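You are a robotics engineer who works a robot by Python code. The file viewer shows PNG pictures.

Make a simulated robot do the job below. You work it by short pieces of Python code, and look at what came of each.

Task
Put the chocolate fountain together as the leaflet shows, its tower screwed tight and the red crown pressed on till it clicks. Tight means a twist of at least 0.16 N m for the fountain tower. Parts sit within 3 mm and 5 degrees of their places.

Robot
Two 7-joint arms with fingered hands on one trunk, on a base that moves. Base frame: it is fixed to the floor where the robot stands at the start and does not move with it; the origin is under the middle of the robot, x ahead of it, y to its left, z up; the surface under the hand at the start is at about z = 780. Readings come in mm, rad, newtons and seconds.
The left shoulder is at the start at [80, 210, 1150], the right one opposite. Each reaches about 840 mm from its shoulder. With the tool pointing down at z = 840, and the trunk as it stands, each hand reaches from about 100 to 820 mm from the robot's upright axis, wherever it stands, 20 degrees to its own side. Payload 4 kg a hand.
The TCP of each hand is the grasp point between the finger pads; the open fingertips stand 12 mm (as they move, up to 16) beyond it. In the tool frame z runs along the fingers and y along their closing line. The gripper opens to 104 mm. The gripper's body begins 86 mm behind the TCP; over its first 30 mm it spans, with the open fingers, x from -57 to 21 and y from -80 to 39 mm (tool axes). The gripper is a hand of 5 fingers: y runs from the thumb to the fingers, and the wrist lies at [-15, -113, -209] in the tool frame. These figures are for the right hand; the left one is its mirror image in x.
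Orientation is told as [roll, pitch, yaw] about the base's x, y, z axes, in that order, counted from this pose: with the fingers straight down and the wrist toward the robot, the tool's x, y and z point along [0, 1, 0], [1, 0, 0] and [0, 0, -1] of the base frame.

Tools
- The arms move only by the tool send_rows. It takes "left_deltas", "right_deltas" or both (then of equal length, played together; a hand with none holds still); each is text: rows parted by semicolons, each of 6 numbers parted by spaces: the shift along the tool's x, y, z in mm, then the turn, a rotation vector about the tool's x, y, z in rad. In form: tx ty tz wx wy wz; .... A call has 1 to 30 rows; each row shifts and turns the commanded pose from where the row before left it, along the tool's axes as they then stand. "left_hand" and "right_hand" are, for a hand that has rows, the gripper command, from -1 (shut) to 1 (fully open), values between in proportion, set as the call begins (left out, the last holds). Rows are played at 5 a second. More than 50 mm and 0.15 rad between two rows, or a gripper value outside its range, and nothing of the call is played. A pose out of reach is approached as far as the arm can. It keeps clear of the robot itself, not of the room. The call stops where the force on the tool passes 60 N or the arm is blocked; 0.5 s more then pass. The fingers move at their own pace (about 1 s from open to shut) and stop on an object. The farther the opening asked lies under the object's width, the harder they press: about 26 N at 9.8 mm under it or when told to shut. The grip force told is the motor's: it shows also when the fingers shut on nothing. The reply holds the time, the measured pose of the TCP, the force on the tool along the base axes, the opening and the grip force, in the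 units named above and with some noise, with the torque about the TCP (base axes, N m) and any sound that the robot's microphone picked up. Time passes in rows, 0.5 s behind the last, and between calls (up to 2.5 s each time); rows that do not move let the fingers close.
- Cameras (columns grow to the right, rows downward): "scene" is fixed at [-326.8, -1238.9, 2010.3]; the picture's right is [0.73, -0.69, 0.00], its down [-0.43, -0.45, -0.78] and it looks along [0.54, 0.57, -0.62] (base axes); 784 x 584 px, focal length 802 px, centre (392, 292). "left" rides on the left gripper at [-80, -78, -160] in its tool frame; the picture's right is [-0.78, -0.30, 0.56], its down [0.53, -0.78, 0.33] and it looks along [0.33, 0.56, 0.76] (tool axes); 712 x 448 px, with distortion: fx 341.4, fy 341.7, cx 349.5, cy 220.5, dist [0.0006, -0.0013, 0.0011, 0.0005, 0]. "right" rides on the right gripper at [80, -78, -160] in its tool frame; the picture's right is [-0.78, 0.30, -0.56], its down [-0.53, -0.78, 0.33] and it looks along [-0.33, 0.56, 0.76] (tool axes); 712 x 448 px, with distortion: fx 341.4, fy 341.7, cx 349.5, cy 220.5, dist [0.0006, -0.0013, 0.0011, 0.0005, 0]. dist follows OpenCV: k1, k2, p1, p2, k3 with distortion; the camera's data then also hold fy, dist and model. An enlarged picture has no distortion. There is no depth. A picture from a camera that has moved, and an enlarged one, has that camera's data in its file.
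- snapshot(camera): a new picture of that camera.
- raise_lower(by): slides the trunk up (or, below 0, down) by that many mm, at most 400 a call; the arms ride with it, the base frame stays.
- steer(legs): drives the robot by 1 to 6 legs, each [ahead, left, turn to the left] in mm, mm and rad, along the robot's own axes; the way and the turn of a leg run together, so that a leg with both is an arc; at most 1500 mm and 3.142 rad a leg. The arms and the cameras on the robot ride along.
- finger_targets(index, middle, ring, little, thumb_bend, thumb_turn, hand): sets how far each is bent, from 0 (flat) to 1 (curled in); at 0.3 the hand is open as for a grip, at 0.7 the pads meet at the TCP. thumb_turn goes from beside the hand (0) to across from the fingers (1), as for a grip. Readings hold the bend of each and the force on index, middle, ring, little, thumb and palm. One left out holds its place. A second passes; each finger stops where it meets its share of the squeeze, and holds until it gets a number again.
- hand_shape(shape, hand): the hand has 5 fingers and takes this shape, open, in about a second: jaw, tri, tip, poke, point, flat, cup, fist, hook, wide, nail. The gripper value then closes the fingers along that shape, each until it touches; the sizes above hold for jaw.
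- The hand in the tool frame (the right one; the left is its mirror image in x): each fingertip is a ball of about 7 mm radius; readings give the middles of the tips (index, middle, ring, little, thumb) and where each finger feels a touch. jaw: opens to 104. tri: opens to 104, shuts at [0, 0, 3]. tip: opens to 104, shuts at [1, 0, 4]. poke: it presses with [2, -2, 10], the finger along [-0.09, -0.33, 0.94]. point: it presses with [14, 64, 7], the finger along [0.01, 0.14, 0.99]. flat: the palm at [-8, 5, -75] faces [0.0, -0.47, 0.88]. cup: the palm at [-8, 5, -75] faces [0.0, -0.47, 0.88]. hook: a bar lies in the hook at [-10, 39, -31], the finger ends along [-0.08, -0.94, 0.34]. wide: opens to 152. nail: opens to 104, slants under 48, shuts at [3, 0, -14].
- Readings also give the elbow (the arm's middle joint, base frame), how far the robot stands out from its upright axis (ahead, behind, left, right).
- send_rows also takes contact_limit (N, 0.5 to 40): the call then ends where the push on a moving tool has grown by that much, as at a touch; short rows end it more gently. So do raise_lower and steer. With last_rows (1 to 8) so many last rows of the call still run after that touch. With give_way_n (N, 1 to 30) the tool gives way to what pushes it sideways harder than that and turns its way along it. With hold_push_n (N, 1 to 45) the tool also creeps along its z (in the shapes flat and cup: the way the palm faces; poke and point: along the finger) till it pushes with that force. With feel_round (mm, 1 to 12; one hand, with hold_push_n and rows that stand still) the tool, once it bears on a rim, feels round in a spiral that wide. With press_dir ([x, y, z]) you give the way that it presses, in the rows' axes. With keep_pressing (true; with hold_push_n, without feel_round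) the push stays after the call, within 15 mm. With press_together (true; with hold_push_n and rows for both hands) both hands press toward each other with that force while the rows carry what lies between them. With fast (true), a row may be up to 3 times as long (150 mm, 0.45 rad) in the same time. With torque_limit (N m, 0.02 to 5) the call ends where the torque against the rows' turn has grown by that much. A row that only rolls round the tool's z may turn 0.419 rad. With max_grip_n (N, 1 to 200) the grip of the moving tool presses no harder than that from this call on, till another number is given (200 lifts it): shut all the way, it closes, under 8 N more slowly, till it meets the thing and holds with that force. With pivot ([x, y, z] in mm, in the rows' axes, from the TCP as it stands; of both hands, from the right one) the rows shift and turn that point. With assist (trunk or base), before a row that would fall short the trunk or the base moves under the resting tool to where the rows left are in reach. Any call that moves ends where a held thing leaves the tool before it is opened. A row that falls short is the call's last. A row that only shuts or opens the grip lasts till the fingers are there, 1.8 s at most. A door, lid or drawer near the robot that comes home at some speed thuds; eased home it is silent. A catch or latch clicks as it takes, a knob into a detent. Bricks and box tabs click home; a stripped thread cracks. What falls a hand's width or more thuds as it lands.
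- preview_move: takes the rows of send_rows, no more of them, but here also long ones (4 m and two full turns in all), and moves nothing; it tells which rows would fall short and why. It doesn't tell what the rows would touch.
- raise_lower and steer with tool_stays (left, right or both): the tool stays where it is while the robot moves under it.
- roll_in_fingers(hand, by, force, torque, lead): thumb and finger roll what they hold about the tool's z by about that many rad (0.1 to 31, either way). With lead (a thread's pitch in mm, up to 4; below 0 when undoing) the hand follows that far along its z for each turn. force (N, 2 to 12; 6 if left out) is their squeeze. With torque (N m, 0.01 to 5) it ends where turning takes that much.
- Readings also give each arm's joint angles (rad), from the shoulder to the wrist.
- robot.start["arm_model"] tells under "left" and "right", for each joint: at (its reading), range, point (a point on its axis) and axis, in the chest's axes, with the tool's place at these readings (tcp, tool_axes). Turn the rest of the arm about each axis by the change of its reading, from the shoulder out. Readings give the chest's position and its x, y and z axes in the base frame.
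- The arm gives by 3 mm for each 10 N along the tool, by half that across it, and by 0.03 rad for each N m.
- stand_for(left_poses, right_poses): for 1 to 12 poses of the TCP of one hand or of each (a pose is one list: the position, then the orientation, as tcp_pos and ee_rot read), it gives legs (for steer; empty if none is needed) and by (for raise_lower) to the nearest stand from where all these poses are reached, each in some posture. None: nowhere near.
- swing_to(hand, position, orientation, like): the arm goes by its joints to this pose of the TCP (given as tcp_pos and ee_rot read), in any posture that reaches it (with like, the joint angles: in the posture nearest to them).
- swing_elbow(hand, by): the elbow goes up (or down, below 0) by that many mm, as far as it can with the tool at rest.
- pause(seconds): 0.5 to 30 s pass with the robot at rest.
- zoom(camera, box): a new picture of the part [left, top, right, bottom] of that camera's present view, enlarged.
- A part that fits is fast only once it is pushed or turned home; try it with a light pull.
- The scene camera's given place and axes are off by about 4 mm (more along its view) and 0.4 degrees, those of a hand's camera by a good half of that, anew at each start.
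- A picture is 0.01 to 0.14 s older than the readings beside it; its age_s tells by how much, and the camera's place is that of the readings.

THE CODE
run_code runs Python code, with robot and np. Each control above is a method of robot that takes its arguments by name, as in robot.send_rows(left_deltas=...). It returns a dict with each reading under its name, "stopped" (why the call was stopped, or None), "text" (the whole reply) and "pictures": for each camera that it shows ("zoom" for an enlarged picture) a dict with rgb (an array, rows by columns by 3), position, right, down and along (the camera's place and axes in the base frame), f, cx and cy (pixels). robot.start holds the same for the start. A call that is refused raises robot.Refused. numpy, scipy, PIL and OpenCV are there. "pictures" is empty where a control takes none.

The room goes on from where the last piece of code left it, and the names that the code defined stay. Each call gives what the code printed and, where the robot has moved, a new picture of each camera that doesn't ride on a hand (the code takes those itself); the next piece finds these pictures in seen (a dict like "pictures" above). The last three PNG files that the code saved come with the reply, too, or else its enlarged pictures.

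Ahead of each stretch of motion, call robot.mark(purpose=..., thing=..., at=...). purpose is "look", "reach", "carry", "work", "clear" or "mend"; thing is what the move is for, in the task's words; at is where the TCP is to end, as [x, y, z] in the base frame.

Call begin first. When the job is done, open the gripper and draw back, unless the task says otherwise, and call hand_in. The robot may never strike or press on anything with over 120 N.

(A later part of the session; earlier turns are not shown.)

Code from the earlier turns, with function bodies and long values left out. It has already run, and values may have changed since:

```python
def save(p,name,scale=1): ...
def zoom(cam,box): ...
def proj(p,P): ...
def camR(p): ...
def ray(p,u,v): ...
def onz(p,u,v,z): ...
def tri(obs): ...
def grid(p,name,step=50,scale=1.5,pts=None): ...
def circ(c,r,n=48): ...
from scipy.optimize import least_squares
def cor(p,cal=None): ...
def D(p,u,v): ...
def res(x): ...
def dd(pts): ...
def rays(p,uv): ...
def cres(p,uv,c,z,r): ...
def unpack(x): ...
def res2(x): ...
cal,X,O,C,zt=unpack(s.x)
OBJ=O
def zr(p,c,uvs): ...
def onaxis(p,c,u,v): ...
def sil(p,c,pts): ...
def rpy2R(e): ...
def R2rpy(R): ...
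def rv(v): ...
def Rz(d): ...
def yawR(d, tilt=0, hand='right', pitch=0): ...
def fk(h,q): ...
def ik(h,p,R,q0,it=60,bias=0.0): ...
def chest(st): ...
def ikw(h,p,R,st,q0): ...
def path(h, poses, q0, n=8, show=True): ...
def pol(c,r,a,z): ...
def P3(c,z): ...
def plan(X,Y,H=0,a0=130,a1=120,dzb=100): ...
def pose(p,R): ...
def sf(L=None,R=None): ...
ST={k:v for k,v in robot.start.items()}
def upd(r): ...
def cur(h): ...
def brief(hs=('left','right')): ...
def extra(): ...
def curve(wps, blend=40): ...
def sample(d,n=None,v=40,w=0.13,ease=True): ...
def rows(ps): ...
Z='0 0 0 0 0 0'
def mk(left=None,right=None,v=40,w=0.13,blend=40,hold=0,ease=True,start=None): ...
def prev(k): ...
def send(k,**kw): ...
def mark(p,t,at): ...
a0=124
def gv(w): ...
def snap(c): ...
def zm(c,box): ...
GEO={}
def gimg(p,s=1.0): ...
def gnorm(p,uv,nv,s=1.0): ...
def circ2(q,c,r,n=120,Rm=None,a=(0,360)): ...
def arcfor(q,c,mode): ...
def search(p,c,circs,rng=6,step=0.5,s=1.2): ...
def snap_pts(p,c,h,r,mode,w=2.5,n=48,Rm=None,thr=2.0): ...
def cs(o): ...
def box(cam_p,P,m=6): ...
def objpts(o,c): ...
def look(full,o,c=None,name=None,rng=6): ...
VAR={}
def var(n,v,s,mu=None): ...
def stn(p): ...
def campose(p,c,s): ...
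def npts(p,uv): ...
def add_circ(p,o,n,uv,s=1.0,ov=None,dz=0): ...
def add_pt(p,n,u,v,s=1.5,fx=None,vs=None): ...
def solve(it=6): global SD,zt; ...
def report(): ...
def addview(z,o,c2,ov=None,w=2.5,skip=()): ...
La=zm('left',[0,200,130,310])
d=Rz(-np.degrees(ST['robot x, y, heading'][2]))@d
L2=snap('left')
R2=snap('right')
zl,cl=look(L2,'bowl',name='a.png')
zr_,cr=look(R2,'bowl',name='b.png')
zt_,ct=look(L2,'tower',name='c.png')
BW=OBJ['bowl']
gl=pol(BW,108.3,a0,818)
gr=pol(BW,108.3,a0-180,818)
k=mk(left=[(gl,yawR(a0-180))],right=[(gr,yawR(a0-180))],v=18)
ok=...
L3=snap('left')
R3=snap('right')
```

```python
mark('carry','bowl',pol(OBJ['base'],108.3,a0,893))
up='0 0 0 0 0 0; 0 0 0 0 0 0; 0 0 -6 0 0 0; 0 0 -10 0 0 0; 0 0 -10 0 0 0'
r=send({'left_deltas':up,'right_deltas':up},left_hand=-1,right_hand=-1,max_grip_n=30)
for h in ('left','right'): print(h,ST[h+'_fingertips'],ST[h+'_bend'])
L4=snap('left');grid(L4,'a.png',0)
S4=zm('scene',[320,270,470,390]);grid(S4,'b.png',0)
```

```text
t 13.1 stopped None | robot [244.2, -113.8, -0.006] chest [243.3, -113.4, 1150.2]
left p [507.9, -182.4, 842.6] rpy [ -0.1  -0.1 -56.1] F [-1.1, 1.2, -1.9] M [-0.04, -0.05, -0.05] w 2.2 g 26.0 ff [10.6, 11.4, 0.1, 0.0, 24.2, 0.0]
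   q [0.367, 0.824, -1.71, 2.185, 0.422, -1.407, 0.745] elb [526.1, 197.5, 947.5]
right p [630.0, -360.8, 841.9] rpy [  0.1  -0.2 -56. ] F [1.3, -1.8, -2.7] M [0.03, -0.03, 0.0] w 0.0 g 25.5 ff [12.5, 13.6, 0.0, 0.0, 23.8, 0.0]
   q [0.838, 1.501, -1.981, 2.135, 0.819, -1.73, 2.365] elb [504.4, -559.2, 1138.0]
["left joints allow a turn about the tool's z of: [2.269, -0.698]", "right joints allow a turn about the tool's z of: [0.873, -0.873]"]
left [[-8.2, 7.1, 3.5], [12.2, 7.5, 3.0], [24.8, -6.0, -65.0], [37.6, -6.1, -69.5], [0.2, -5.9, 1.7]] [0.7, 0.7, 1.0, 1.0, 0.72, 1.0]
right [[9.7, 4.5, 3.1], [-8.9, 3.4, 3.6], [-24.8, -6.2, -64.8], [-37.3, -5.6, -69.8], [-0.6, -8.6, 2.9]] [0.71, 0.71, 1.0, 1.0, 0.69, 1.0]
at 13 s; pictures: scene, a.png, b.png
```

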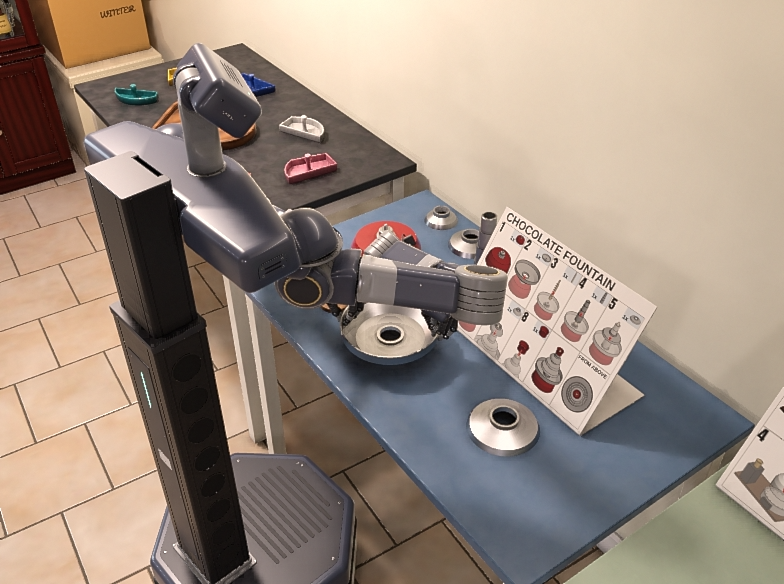

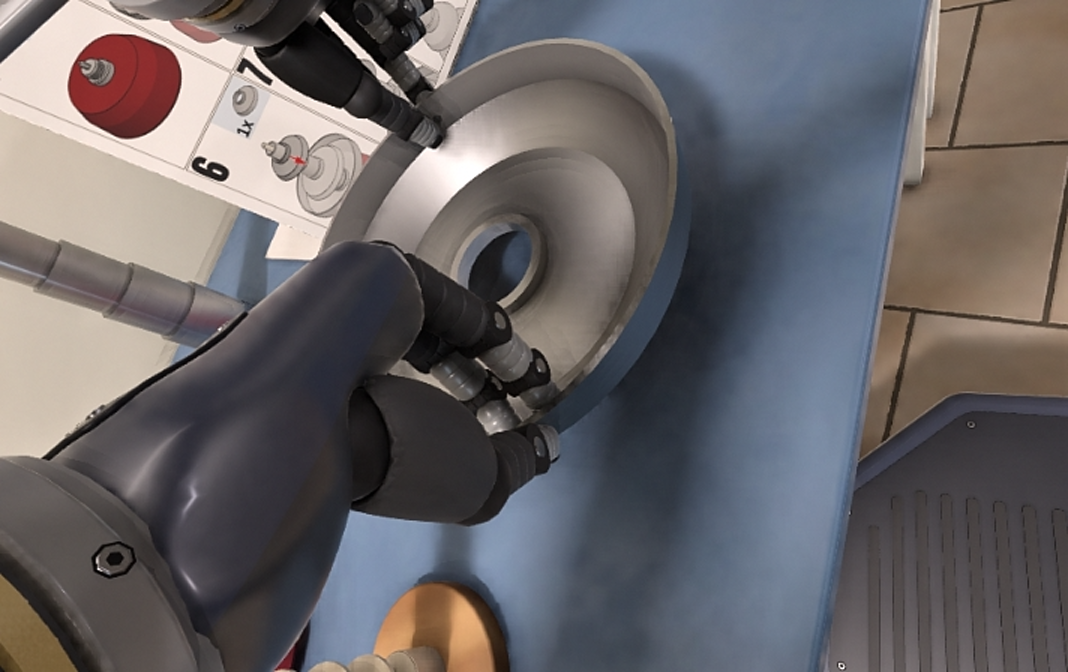

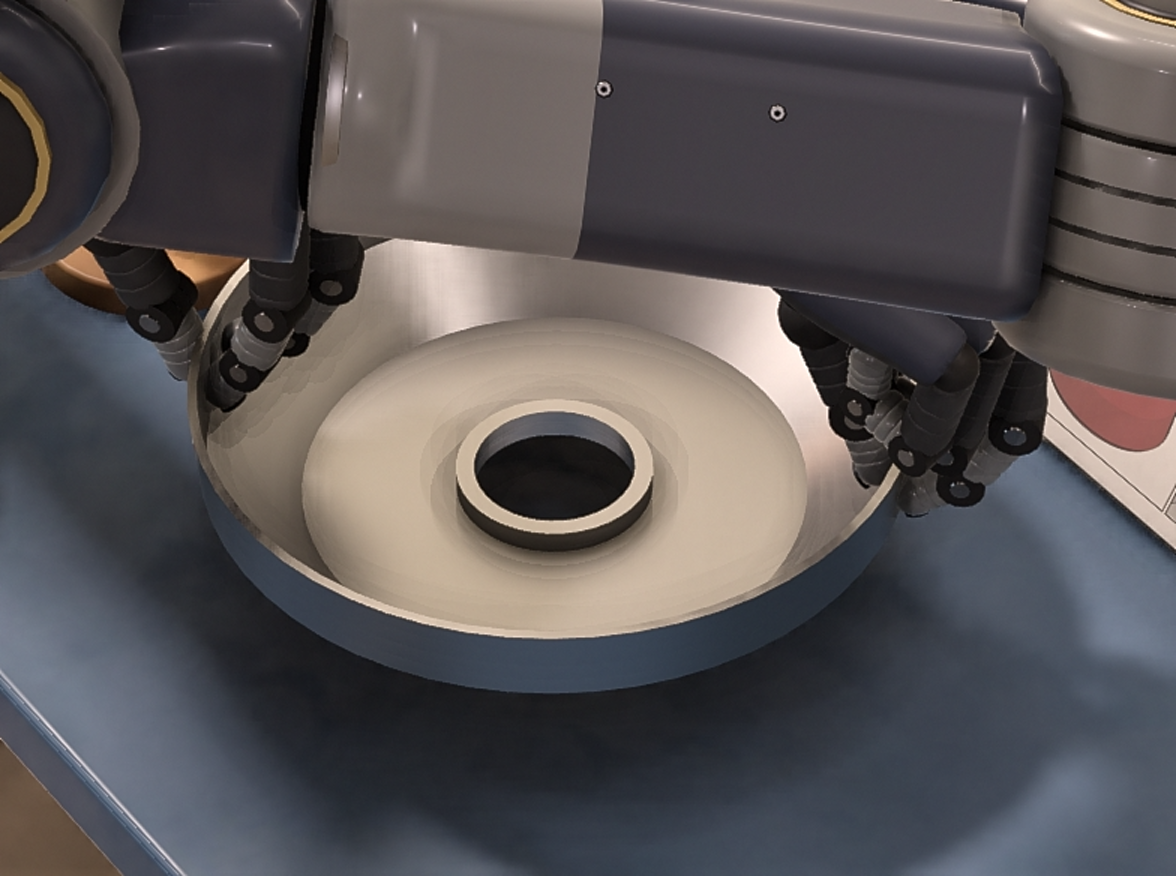

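```python
def axR(a): return rv([-a[1],a[0],0])   # tilt: axis ~ (a0,a1,1)
def fitpose(pics,circs,c0,a0_=(0,0),ws=(6,3,2),free=(1,1,1,1,1),pri=(20,20,20,.2,.2),n=60,show=None,verbose=True,mask=None):
    x0=np.r_[c0,a0_].astype(float);x=x0.copy();pri=np.array(pri,float);pri[np.array(free)==0]=1e-5
    for w in ws:
        obs=[]
        for p in pics:
            q=cor(p)
            for h,r,m in (circs[p['cam']] if isinstance(circs,dict) else circs):
                uv=snap_pts(p,x[:3],h,r,m,w,n,axR(x[3:]))
                if mask is not None and len(uv): uv=uv[mask(p,uv)]
                if len(uv): obs.append((np.array(q['position']),npts(q,uv)@camR(q),camR(q)/q['f'],h,r))
        def f(x):
            Rm=axR(x[3:]);out=[(x-x0)/pri]
            for o,d,Rf,h,r in obs:
                o2=Rm.T@(o-x[:3])
                def G(d): d2=d@Rm; P=o2+d2*((h-o2[2])/d2[:,2])[:,None]; return np.hypot(P[:,0],P[:,1])-r
                a=G(d); out.append(a/np.hypot(G(d+Rf[0])-a,G(d+Rf[1])-a))
            return np.concatenate(out)
        s=least_squares(f,x,loss='cauchy',f_scale=0.8,x_scale=[1,1,1,.01,.01]);x=s.x
    if verbose: print('fit c',np.round(x[:3],1),'tilt deg',np.round(np.degrees(x[3:]),2),'n',len(s.fun),'med',np.round(np.median(np.abs(s.fun)),2))
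    if show:
        Rm=axR(x[3:])
        for p,nm in zip(pics,show):
            if nm: grid(cor(p),nm,0,1.5,[np.vstack([circ([0,0,h],r,48)@Rm.T+x[:3] for h,r,m in (circs[p['cam']] if isinstance(circs,dict) else circs)])])
    return x
mid=(cur('left')[0]+cur('right')[0])/2
c0=mid-[0,0,38]
zl=zm('left',box(L4,objpts('bowl',c0)))
xb=fitpose([zl,S4],cs('bowl'),c0); print('rel',xb[:3]-mid)
relb=xb[:3]-mid
r=upd(robot.raise_lower(by=150));brief();extra()
mid=(cur('left')[0]+cur('right')[0])/2; B=OBJ['base']
tgt=P3(B,872)-relb
def both(ms,**kw): 
    m0=(cur('left')[0]+cur('right')[0])/2
    return mk(**{h:[(cur(h)[0]+np.array(m)-m0,cur(h)[1]) for m in ms] for h in('left','right')},**kw)
k=both([[mid[0]+25,mid[1]+10,1045],[tgt[0]-10,tgt[1]-10,1045],[tgt[0],tgt[1],990],tgt],v=32,blend=30);prev(k)
```

```text
fit c [ 569.1 -269.7  804.5] tilt deg [-0.87 -0.14] n 443 med 0.46
rel [  0.15960478   1.87388468 -37.78725604]
t 15.6 stopped None | robot [244.2, -113.8, -0.006] chest [245.4, -113.8, 1296.9]
left p [509.4, -182.1, 992.4] rpy [ -0.1   0.1 -56. ] F [-0.7, 2.4, -0.6] M [-0.02, -0.01, -0.03] w 2.1 g 25.7 ff [10.9, 10.6, 0.0, 0.1, 24.1, 0.1]
   q [0.361, 0.836, -1.702, 2.187, 0.435, -1.41, 0.75] elb [525.4, 193.8, 1096.9]
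right p [629.8, -360.8, 990.9] rpy [ -0.1  -0.1 -55.9] F [1.3, -2.2, -1.3] M [0.0, -0.01, 0.01] w 0.0 g 25.6 ff [11.7, 14.5, 0.1, 0.0, 23.6, 0.0]
   q [0.836, 1.513, -1.977, 2.138, 0.833, -1.726, 2.365] elb [506.7, -560.0, 1287.8]
[]
{'left_deltas': 16, 'right_deltas': 16}
every row is in reach
left fingertips at the last pose, as now bent (base frame): [[712.0, 46.0, 909.0], [727.0, 56.0, 909.0], [731.0, 72.0, 977.0], [740.0, 81.0, 982.0], [712.0, 60.0, 910.0]]
right fingertips at the last pose, as now bent (base frame): [[844.0, -121.0, 908.0], [830.0, -130.0, 907.0], [811.0, -132.0, 977.0], [800.0, -138.0, 981.0], [831.0, -115.0, 908.0]]
at 16 s; pictures: scene, 080_zoom.png
```

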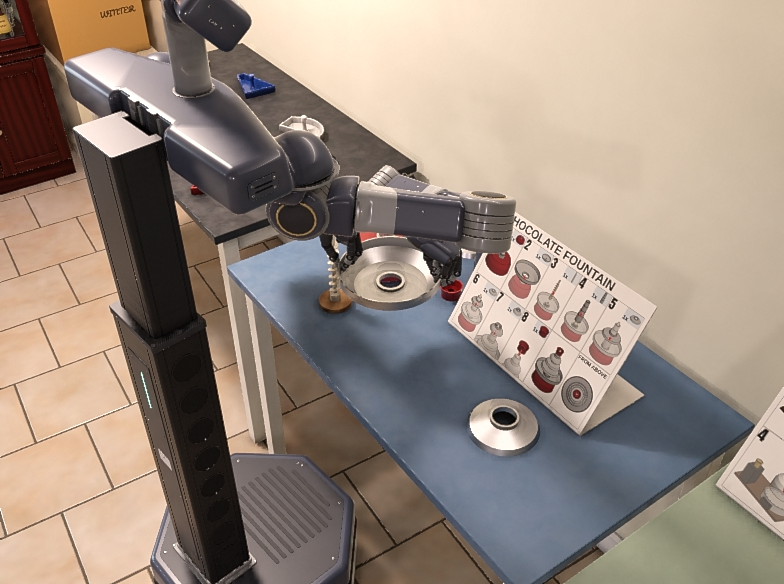

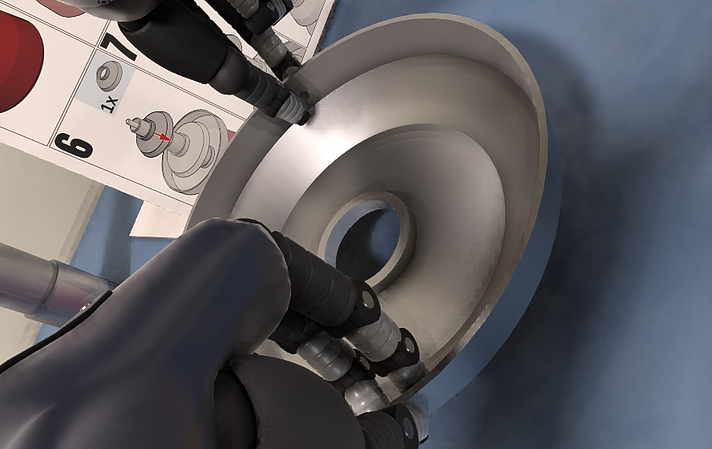

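```python
r=send(k)
L5=snap('left');R5=snap('right');S5=snap('scene')
mid=(cur('left')[0]+cur('right')[0])/2;c0=mid+relb;print(c0)
zl=zm('left',box(L5,circ(c0+[0,0,15],45)));grid(zl,'a.png')
zs=zm('scene',box(S5,circ(c0+[0,0,15],60)));grid(zs,'b.png')
grid(R5,'c.png',0)
```

```text
t 19.1 stopped None | robot [244.2, -113.8, -0.006] chest [246.1, -110.6, 1297.4]
left p [712.8, 55.6, 910.3] rpy [ -0.1   0.  -56. ] F [-0.8, 2.1, -1.7] M [-0.04, -0.01, -0.03] w 2.7 g 26.0 ff [10.6, 10.3, 0.0, 0.0, 24.3, 0.0]
   q [1.133, 0.82, -1.55, 1.618, 1.169, -1.063, -0.602] elb [395.5, 303.1, 1092.6]
right p [835.7, -120.4, 911.5] rpy [ -0.2  -0.2 -56. ] F [1.8, -2.8, -1.8] M [-0.03, -0.02, 0.06] w 0.0 g 26.2 ff [12.2, 14.7, 0.0, 0.1, 23.5, 0.0]
   q [-0.232, 1.328, -1.857, 0.702, 1.025, -1.482, 2.075] elb [608.6, -275.7, 1229.0]
["left joints allow a turn about the tool's z of: [2.269, -2.094]", "right joints allow a turn about the tool's z of: [0.349, -1.571]"]
[774.40960478 -30.52611532 873.11274396]
at 19 s; pictures: scene, a.png, b.png, c.png
```

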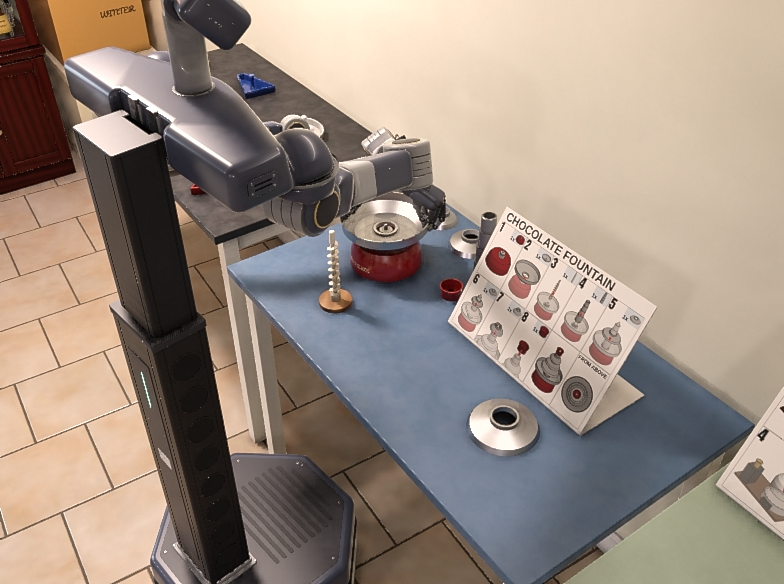

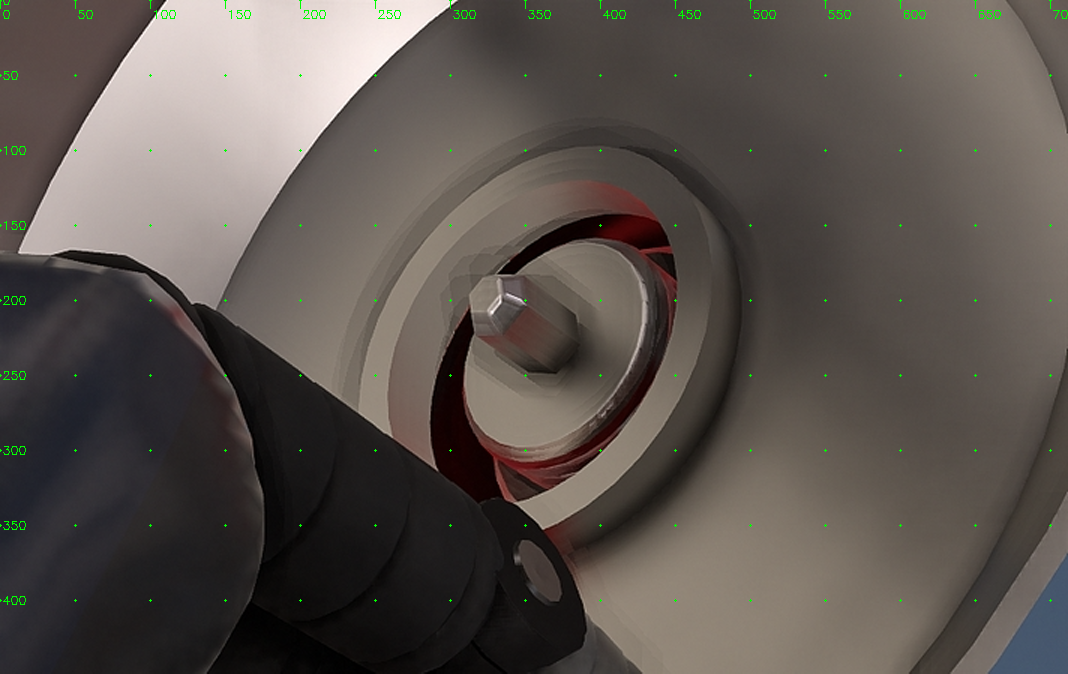

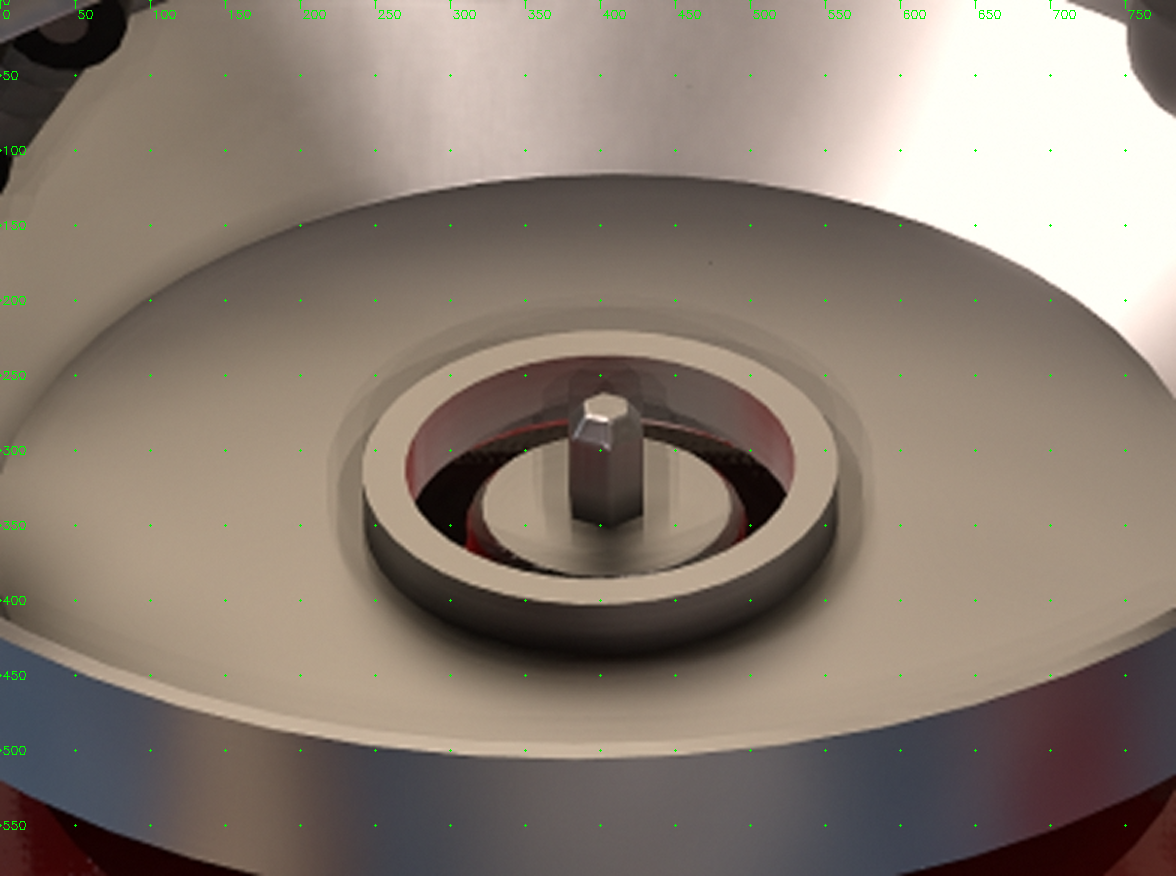

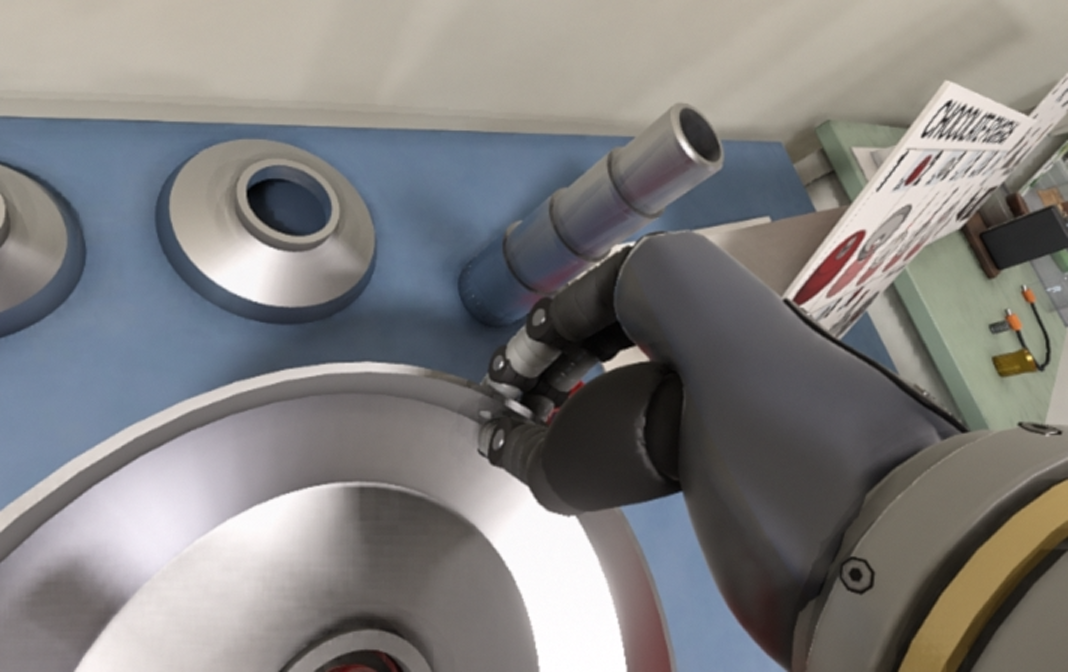

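```python
zb=zm('left',box(L5,objpts('bowl',c0))); zsb=zm('scene',box(S5,objpts('bowl',c0)))
xb=fitpose([zb,zsb],cs('bowl'),c0)
xh=fitpose([zl,zs],[tuple(GEO['bowl'][n])+('all',) for n in('hub_o','hub_i')],xb[:3],xb[3:],free=(1,1,1,0,0),show=['a.png','b.png'])
pin,e=tri([D(cor(zl),487,299),D(cor(zs),605,406)]);print('pin',pin,e,VAR['p_pin'])
xs=fitpose([zl,zs],[(0,GEO['base']['boss_t'][1],'all')],pin-[0,0,15],free=(1,1,1,0,0),ws=(4,2,2))
print('offset hub->boss',xs[:2]-xh[:2],pin[:2]-xh[:2])
for o,nm in (('mid','c.png'),('tower',None)):
    z,c2=look(R5,o,name=nm);addview(z,o,c2)
add_pt(zl,'p_pin',*D(zl,487,299)[1:],2);add_pt(zs,'p_pin',*D(zs,605,406)[1:],2)
solve(4);report()
```

```text
fit c [775.  -30.7 873.2] tilt deg [-0.88  0.16] n 445 med 0.51
fit c [774.7 -31.  873.2] tilt deg [-0.88  0.16] n 168 med 0.29
pin [774.80015569 -31.78368032 894.29469131] [0.2, 0.2] [774.25616229 -32.39354611 894.56734267]
fit c [774.6 -32.  879.3] tilt deg [-0. -0.] n 84 med 0.4
offset hub->boss [-0.05004109 -1.0022082 ] [ 0.14111869 -0.78772984]
right mid [ 987.2 -130.3  779. ] d [ 0.3 -1.5] score 4.81
right tower [ 903.4 -251.7  779. ] d [ 0.5 -2.1] score 4.75
scene [-1.1  2.6 -0.8] [-0.46 -0.29 -0.26] sd [1.8 1.5 1.8] [0.04 0.06 0.05]
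left [ 1.  -0.1  0.8] [ 0.22 -0.08  0.16] sd [0.9 0.7 1.1] [0.07 0.06 0.07]
right [ 1.2  2.6 -3. ] [-0.17  0.19 -0.14] sd [0.9 0.7 1.1] [0.07 0.07 0.07]
zt 779.1 [1.4]
o_small [1012.2    3.1] [0.7 0.7] | o_mid [ 986.7 -129.8] [0.7 0.7] | o_big [ 571.8 -600.9] [0.6 0.6] | o_bowl [ 569.4 -271.5] [0.5 0.5] | o_crown [ 798.6 -238. ] [0.6 0.6] | o_tower [ 902.9 -250.5] [0.6 0.6] | o_base [774.4 -33.1] [0.6 0.6] | o_auger [577.2 -69.7] [0.8 0.7] | p_pin [774.4 -33.  894.6] [0.6 0.6 1.4] | p_auger [578.2 -68.9 984.5] [1.1 0.8 1.8] |
at 19 s; pictures: a.png, b.png, c.png
```

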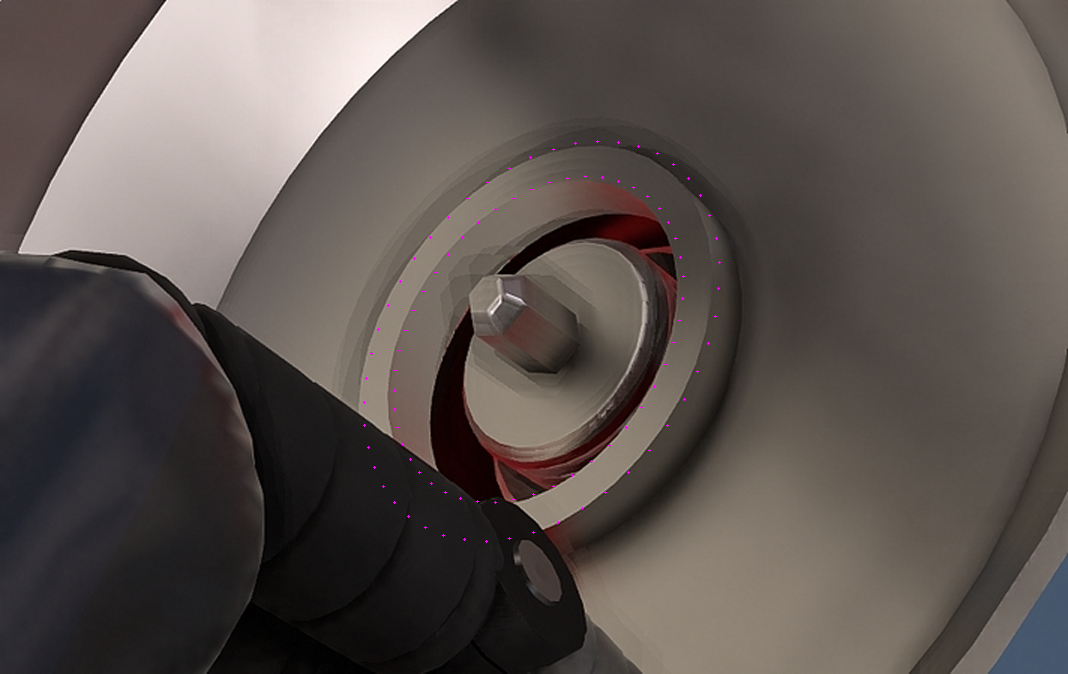

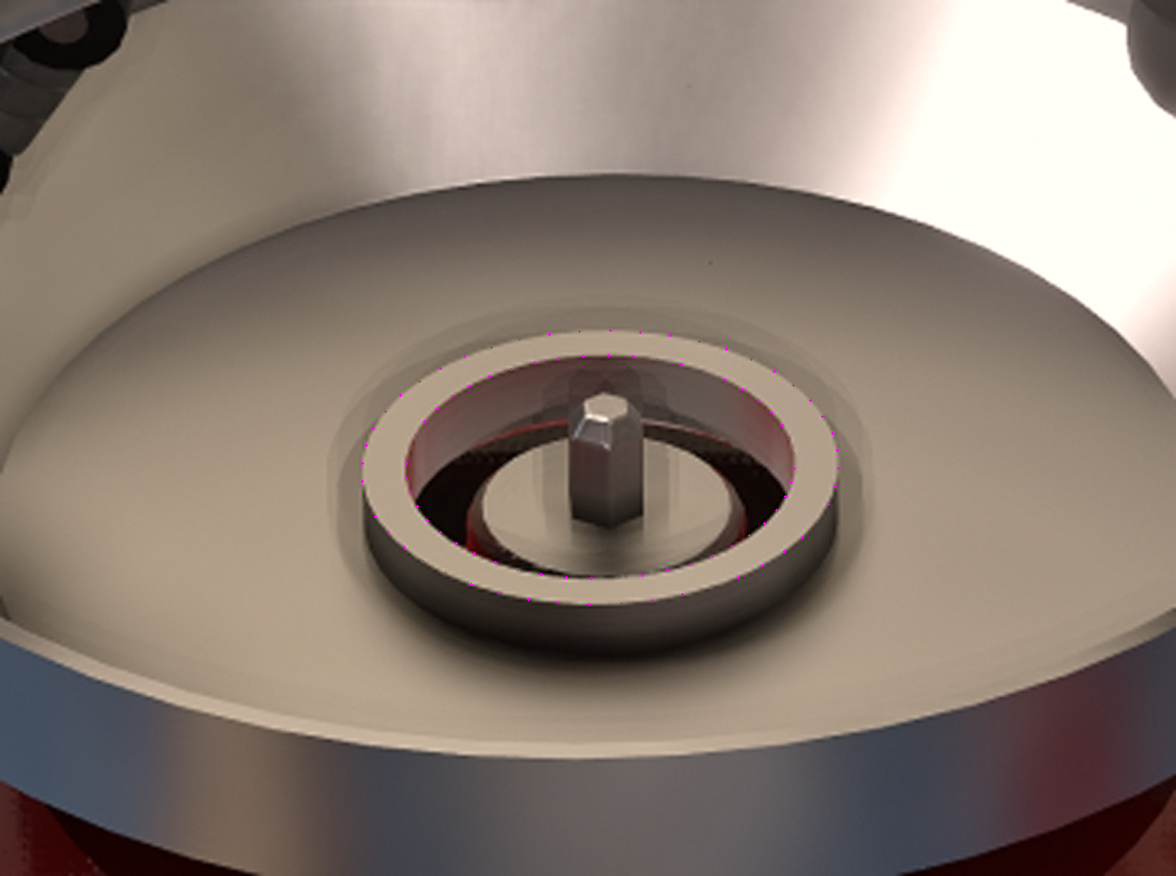

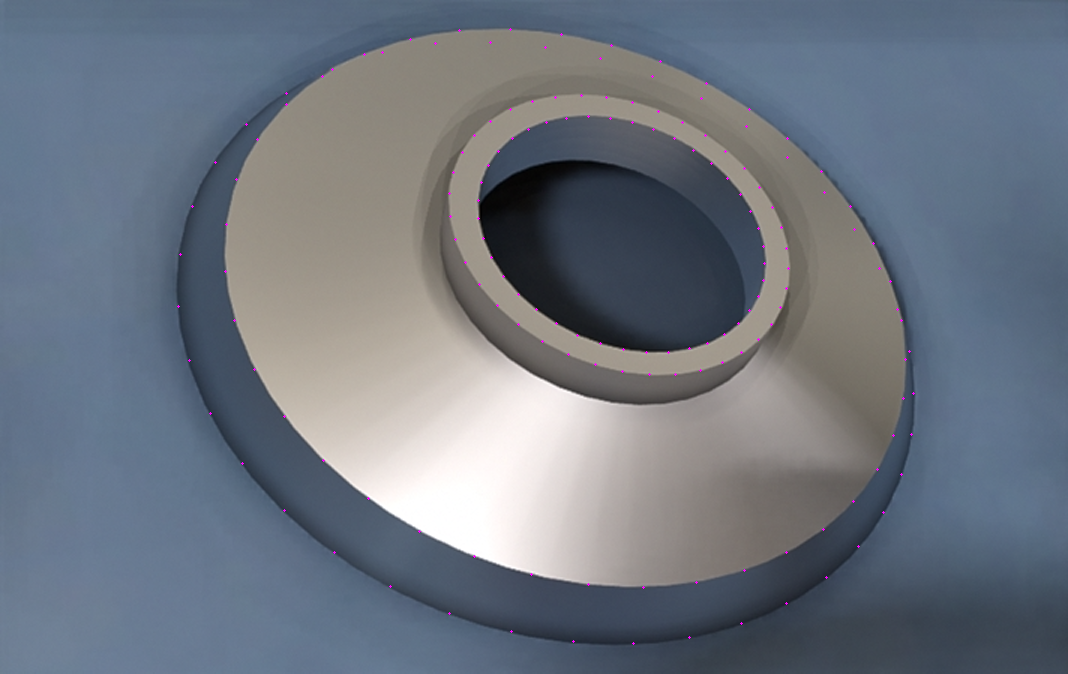

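```python
mid=(cur('left')[0]+cur('right')[0])/2
k=both([mid+[0,-0.9,-5],mid+[0,-0.9,-21]],v=3.5,blend=0,ease=False,hold=2)
r=send(k,contact_limit=5)
mid2=(cur('left')[0]+cur('right')[0])/2;print(mid2-mid, mid2+relb)
zl=zm('left',box(snap('left'),circ(c0+[0,0,0],45)));grid(zl,'a.png',0)
zs=zm('scene',box(S5,circ(c0+[0,0,0],115)));grid(zs,'b.png',0)
```

```text
t 21.3 stopped None | robot [244.1, -113.9, -0.006] chest [245.9, -111.0, 1297.6]
left p [713.4, 54.4, 890.7] rpy [ -0.1  -0.2 -56.2] F [-1.5, -0.3, 1.9] M [-0.02, -0.03, 0.0] w 3.7 g 25.8 ff [12.2, 11.2, 0.0, 0.0, 24.0, 0.1]
   q [1.136, 0.787, -1.569, 1.576, 1.157, -1.03, -0.641] elb [394.5, 297.8, 1084.2]
right p [835.4, -122.8, 891.0] rpy [  0.1  -0.2 -55.9] F [-0.6, -3.2, 1.3] M [-0.01, 0.01, 0.04] w 0.0 g 25.9 ff [10.6, 15.9, 0.1, 0.1, 24.2, 0.0]
   q [-0.255, 1.285, -1.857, 0.644, 1.005, -1.442, 2.07] elb [606.2, -270.6, 1218.6]
["left joints allow a turn about the tool's z of: [2.269, -2.094]", "right joints allow a turn about the tool's z of: [0.349, -1.571]"]
[  0.15  -1.8  -20.05] [774.55960478 -32.32611532 853.06274396]
at 21 s; pictures: scene, a.png, b.png
```

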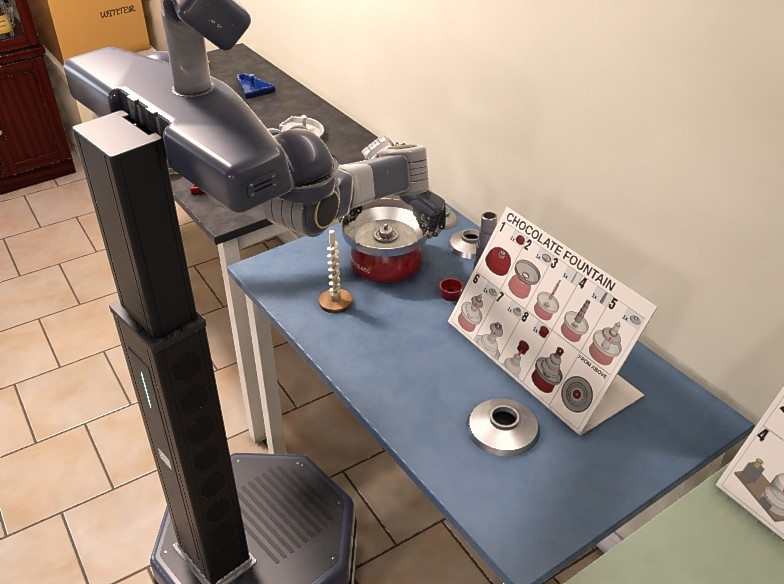

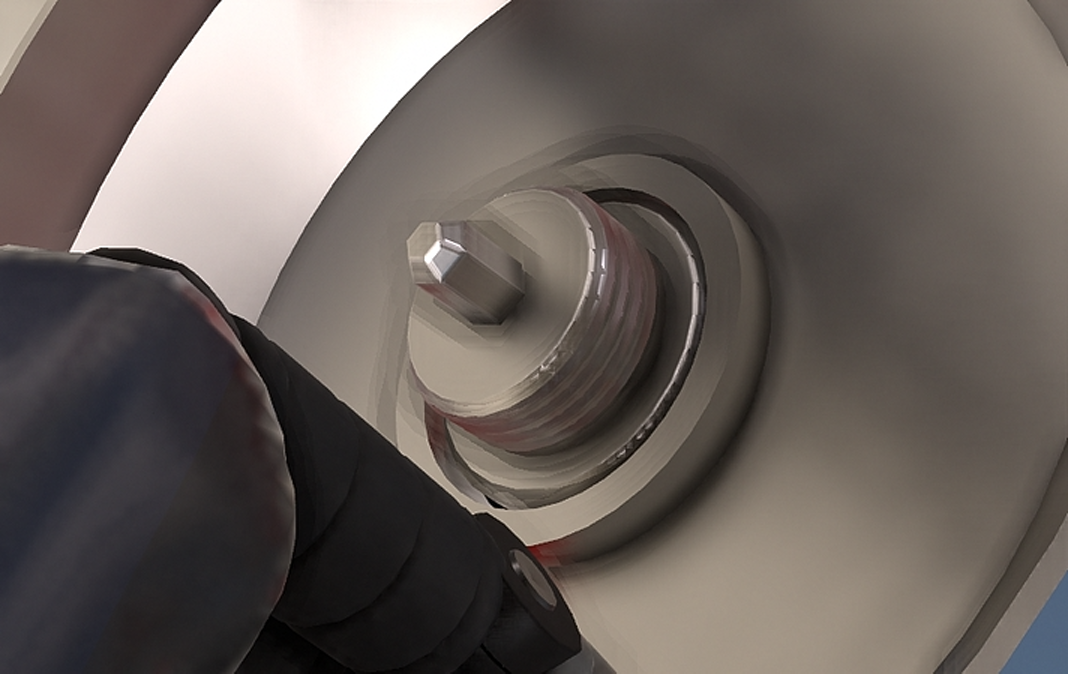

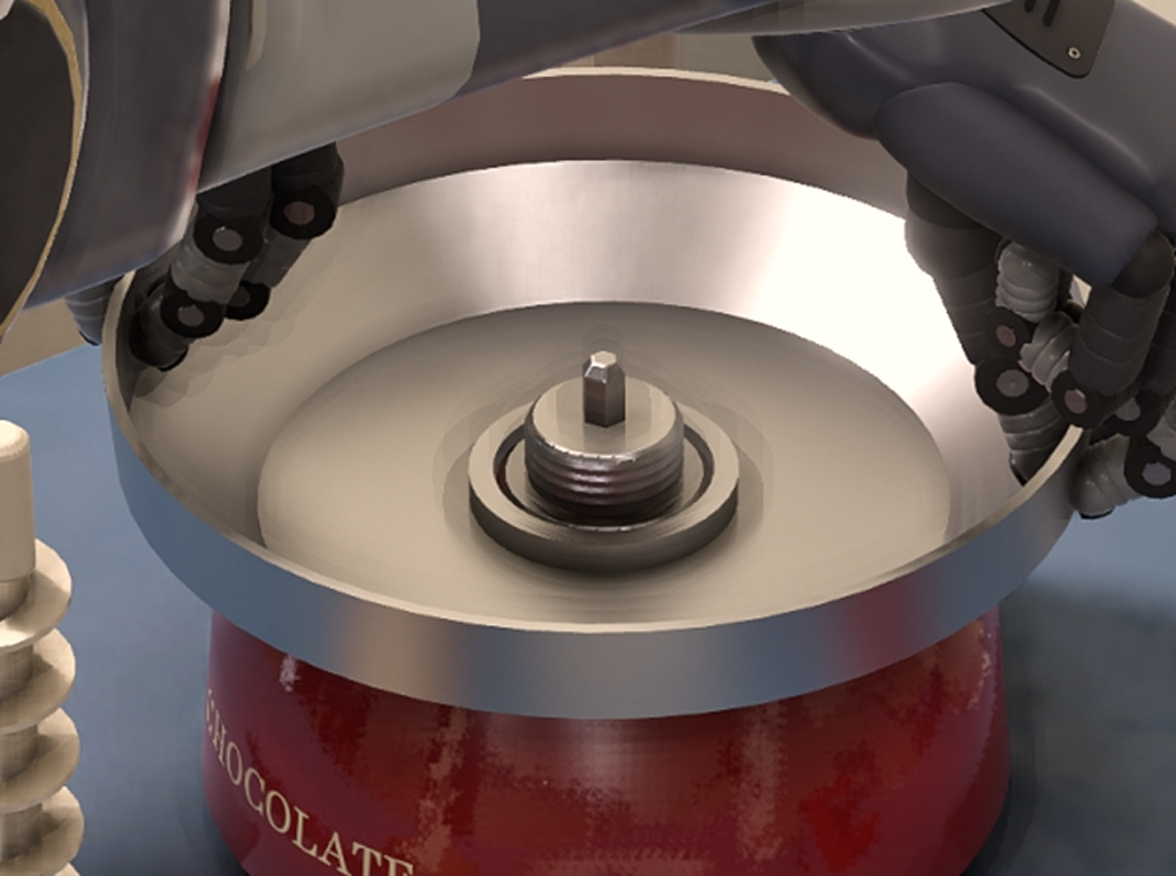

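```python
mark('clear','bowl',cur('left')[0]+[0,0,130])
r=send({'left_deltas':Z,'right_deltas':Z},left_hand=gv(40),right_hand=gv(40))
r=upd(robot.raise_lower(by=130));brief();extra()
print(VAR['p_leafTL'])
A=(OBJ['auger']+VAR['p_auger'][:2])/2;T=OBJ['tower']
k=mk(left=[(P3(A,1022),yawR(-45))],right=[(P3(T,1030),yawR(-30))]);prev(k)
L6=snap('left');R6=snap('right');grid(L6,'a.png',0);grid(R6,'b.png',0)
```

```text
t 24.1 stopped None | robot [244.1, -113.9, -0.006] chest [246.5, -111.4, 1298.2]
left p [712.0, 55.2, 890.2] rpy [ -0.1  -0.1 -56.2] F [0.6, 0.3, 0.2] M [0.0, -0.03, 0.0] w 40.5 g 0.1 ff [0.0, 0.0, 0.1, 0.0, 0.1, 0.0]
   q [1.138, 0.784, -1.573, 1.58, 1.15, -1.028, -0.639] elb [393.9, 298.7, 1084.3]
right p [834.4, -123.4, 890.6] rpy [  0.   -0.2 -56. ] F [0.3, -0.7, 0.0] M [0.0, -0.01, -0.01] w 40.9 g 0.0 ff [0.0, 0.0, 0.0, 0.1, 0.0, 0.1]
   q [-0.246, 1.285, -1.857, 0.656, 1.004, -1.443, 2.075] elb [607.1, -273.7, 1218.5]
["left joints allow a turn about the tool's z of: [2.269, -2.094]", "right joints allow a turn about the tool's z of: [0.349, -1.571]"]
t 26.3 stopped None | robot [244.1, -113.8, -0.006] chest [246.4, -111.1, 1426.2]
left p [713.6, 53.4, 1020.4] rpy [ -0.1  -0.1 -56.2] F [-1.2, 0.9, -0.1] M [0.0, 0.03, 0.0] w 40.5 g 0.1 ff [0.0, 0.0, 0.0, 0.0, 0.0, 0.0]
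   q [1.134, 0.784, -1.569, 1.58, 1.15, -1.031, -0.635] elb [395.7, 297.0, 1215.0]
right p [835.1, -122.5, 1019.3] rpy [ -0.1  -0.2 -56. ] F [-0.2, -1.0, -0.4] M [-0.02, 0.01, -0.05] w 40.9 g 0.0 ff [0.1, 0.0, 0.1, 0.0, 0.0, 0.0]
   q [-0.246, 1.286, -1.857, 0.658, 1.005, -1.445, 2.073] elb [604.3, -272.8, 1344.4]
[]
[ 868.65293028 -324.00146774 1043.6636631 ]
{'left_deltas': 6, 'right_deltas': 6}
every row is in reach
left fingertips at the last pose, as now bent (base frame): [[591.0, -94.0, 1018.0], [603.0, -82.0, 1018.0], [590.0, -46.0, 1078.0], [597.0, -37.0, 1084.0], [558.0, -49.0, 1019.0]]
right fingertips at the last pose, as now bent (base frame): [[930.0, -257.0, 1027.0], [922.0, -272.0, 1027.0], [884.0, -270.0, 1087.0], [877.0, -279.0, 1093.0], [877.0, -237.0, 1028.0]]
at 26 s; pictures: scene, a.png, b.png
```

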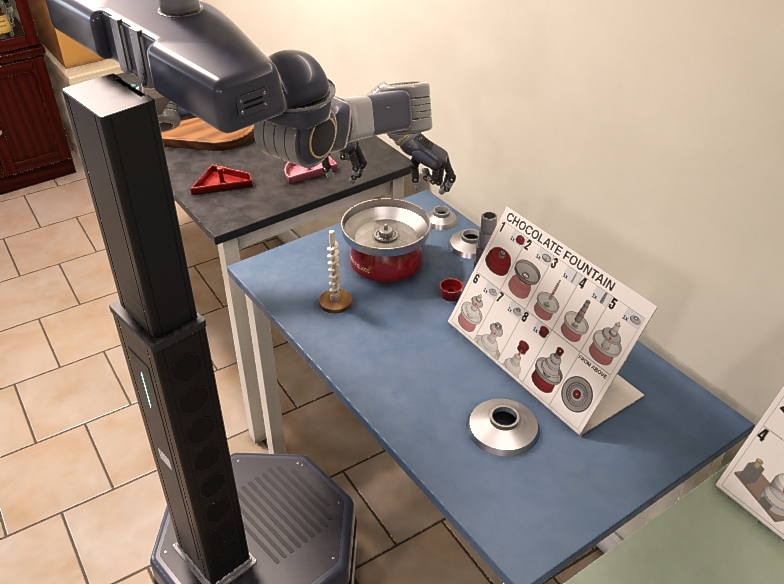

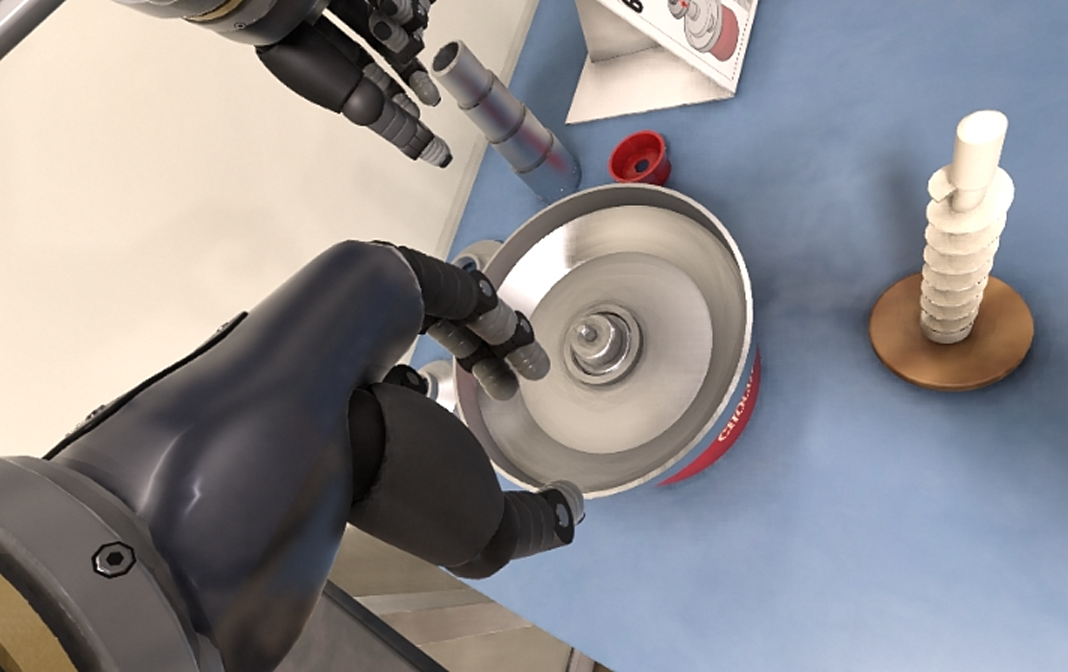

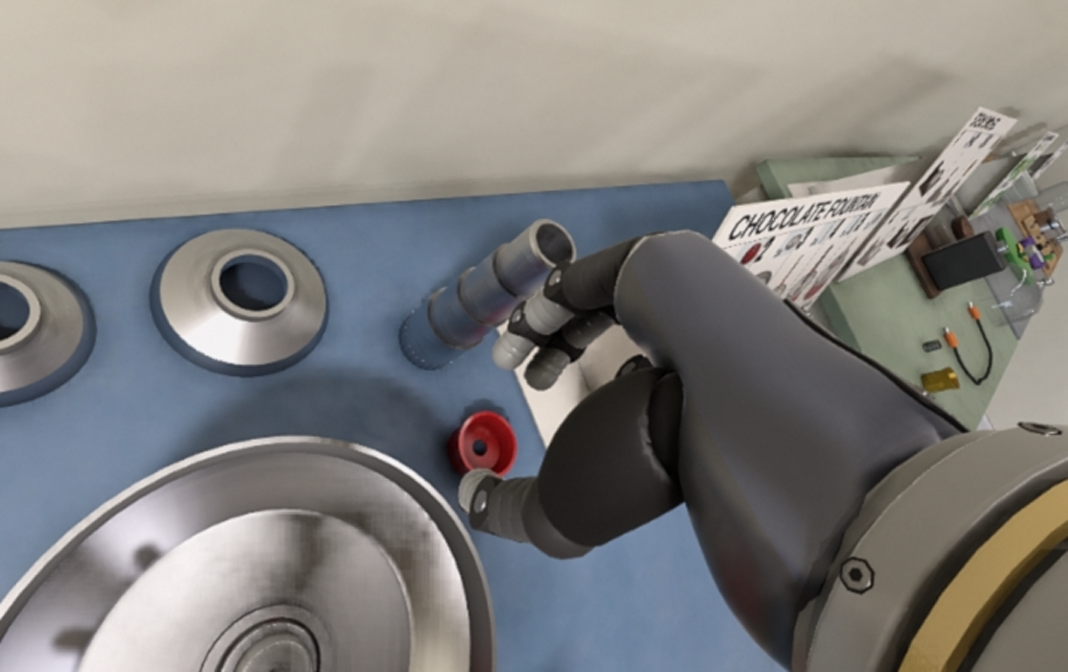

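```python
S6=snap('scene')
var('o_bowl2',[774.5,-32.5,75],[100,100,5])
for full in (L6,R6,S6):
    z,c2=look(full,'bowl',P3(OBJ['base'],zt+75),rng=4); addview(z,'bowl',c2,ov='o_bowl2')
for full,o,nm in [(L6,'crown',None),(L6,'tower',None),(L6,'auger','a.png'),(R6,'mid',None),(R6,'small',None),(R6,'crown',None),(R6,'tower',None)]:
    z,c2=look(full,o,name=nm,rng=4);addview(z,o,c2)
solve(5);report()
La=zm('left',[600,60,700,160]);grid(La,'b.png')
Sa=zm('scene',[310,222,358,316]);grid(Sa,'c.png')
print({o:{n:np.round(v,1).tolist() for n,v in GEO[o].items()} for o in GEO})
```

```text
left bowl [775.8 -32.3 854.1] d [1.4 0.8] score 4.72
right bowl [774.1 -32.7 854.1] d [-0.3  0.4] score 2.71
scene bowl [774.4 -32.8 854.1] d [0.  0.3] score 4.36
left crown [ 799.3 -237.8  779.1] d [0.7 0.2] score 4.23
left tower [ 903.5 -250.3  779.1] d [0.6 0.2] score 5.92
left auger [577.7 -69.5 779.1] d [0.5 0.2] score 2.92
right mid [ 985.9 -129.6  779.1] d [-0.8  0.2] score 5.31
right small [1011.2    3.1  779.1] d [-1. -0.] score 3.00
right crown [ 797.8 -238.   779.1] d [-0.8  0. ] score 4.01
right tower [ 902.2 -250.4  779.1] d [-0.7  0.1] score 4.98
scene [-1.4  3.4 -0.5] [-0.44 -0.29 -0.22] sd [1.5 1.4 1.5] [0.03 0.05 0.04]
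left [ 1.4 -0.3  0.5] [ 0.22 -0.11  0.16] sd [0.9 0.7 1.1] [0.06 0.05 0.05]
right [ 1.3  2.6 -3.2] [-0.16  0.21 -0.08] sd [0.9 0.7 1.1] [0.06 0.06 0.06]
zt 779.2 [1.3]
o_small [1012.2    2.8] [0.6 0.6] | o_mid [ 986.8 -130. ] [0.6 0.6] | o_big [ 571.3 -600.9] [0.5 0.5] | o_bowl [ 569.2 -271.5] [0.5 0.4] | o_crown [ 798.4 -238.1] [0.5 0.5] | o_tower [ 902.7 -250.7] [0.5 0.5] | o_base [774.4 -33.3] [0.5 0.5] | o_auger [576.9 -69.7] [0.5 0.5] | p_pin [774.4 -33.2 894.8] [0.6 0.5 1.4] | p_auger [578.3 -68.9 984.5] [1.1 0.8 1.7] | o_bowl2 [774.8 -32.6  74.8] [0.5 0.5 0.2] | 
{'small': {'col_o': [33.8, 23.0], 'col_i': [33.8, 18.9], 'col_b': [23.2, 23.0], 'sh': [11.9, 40.0], 'bot': [-0.0, 45.9]}, 'mid': {'col_o': [33.8, 25.9], 'col_i': [33.8, 21.9], 'col_b': [23.2, 25.9], 'sh': [11.9, 54.0], 'bot': [0.0, 59.9]}, 'big': {'col_o': [33.9, 28.9], 'col_i': [34.0, 24.8], 'col_b': [23.4, 28.9], 'sh': [12.0, 67.9], 'bot': [0.0, 73.8]}, 'bowl': {'rim_o': [45.9, 109.8], 'rim_i': [45.9, 106.7], 'wall_i': [24.0, 104.9], 'wall_o': [23.8, 109.5], 'floor': [3.9, 76.9], 'hub_o': [11.6, 30.0], 'hub_i': [11.6, 24.4]}, 'crown': {'top_o': [30.0, 28.0], 'top_i': [30.0, 24.9], 'floor': [14.0, 20.3], 'hole': [14.3, 7.4], 'bot': [-0.0, 23.9]}, 'tower': {'top_i': [189.9, 14.5]}, 'base': {'top': [74.7, 75.9], 'boss_t': [100.8, 15.7], 'fl_t': [86.3, 22.1], 'fl_b': [73.8, 23.3]}, 'auger': {'stand_t': [10.7, 39.6]}}
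at 26 s; pictures: a.png, b.png, c.png
```

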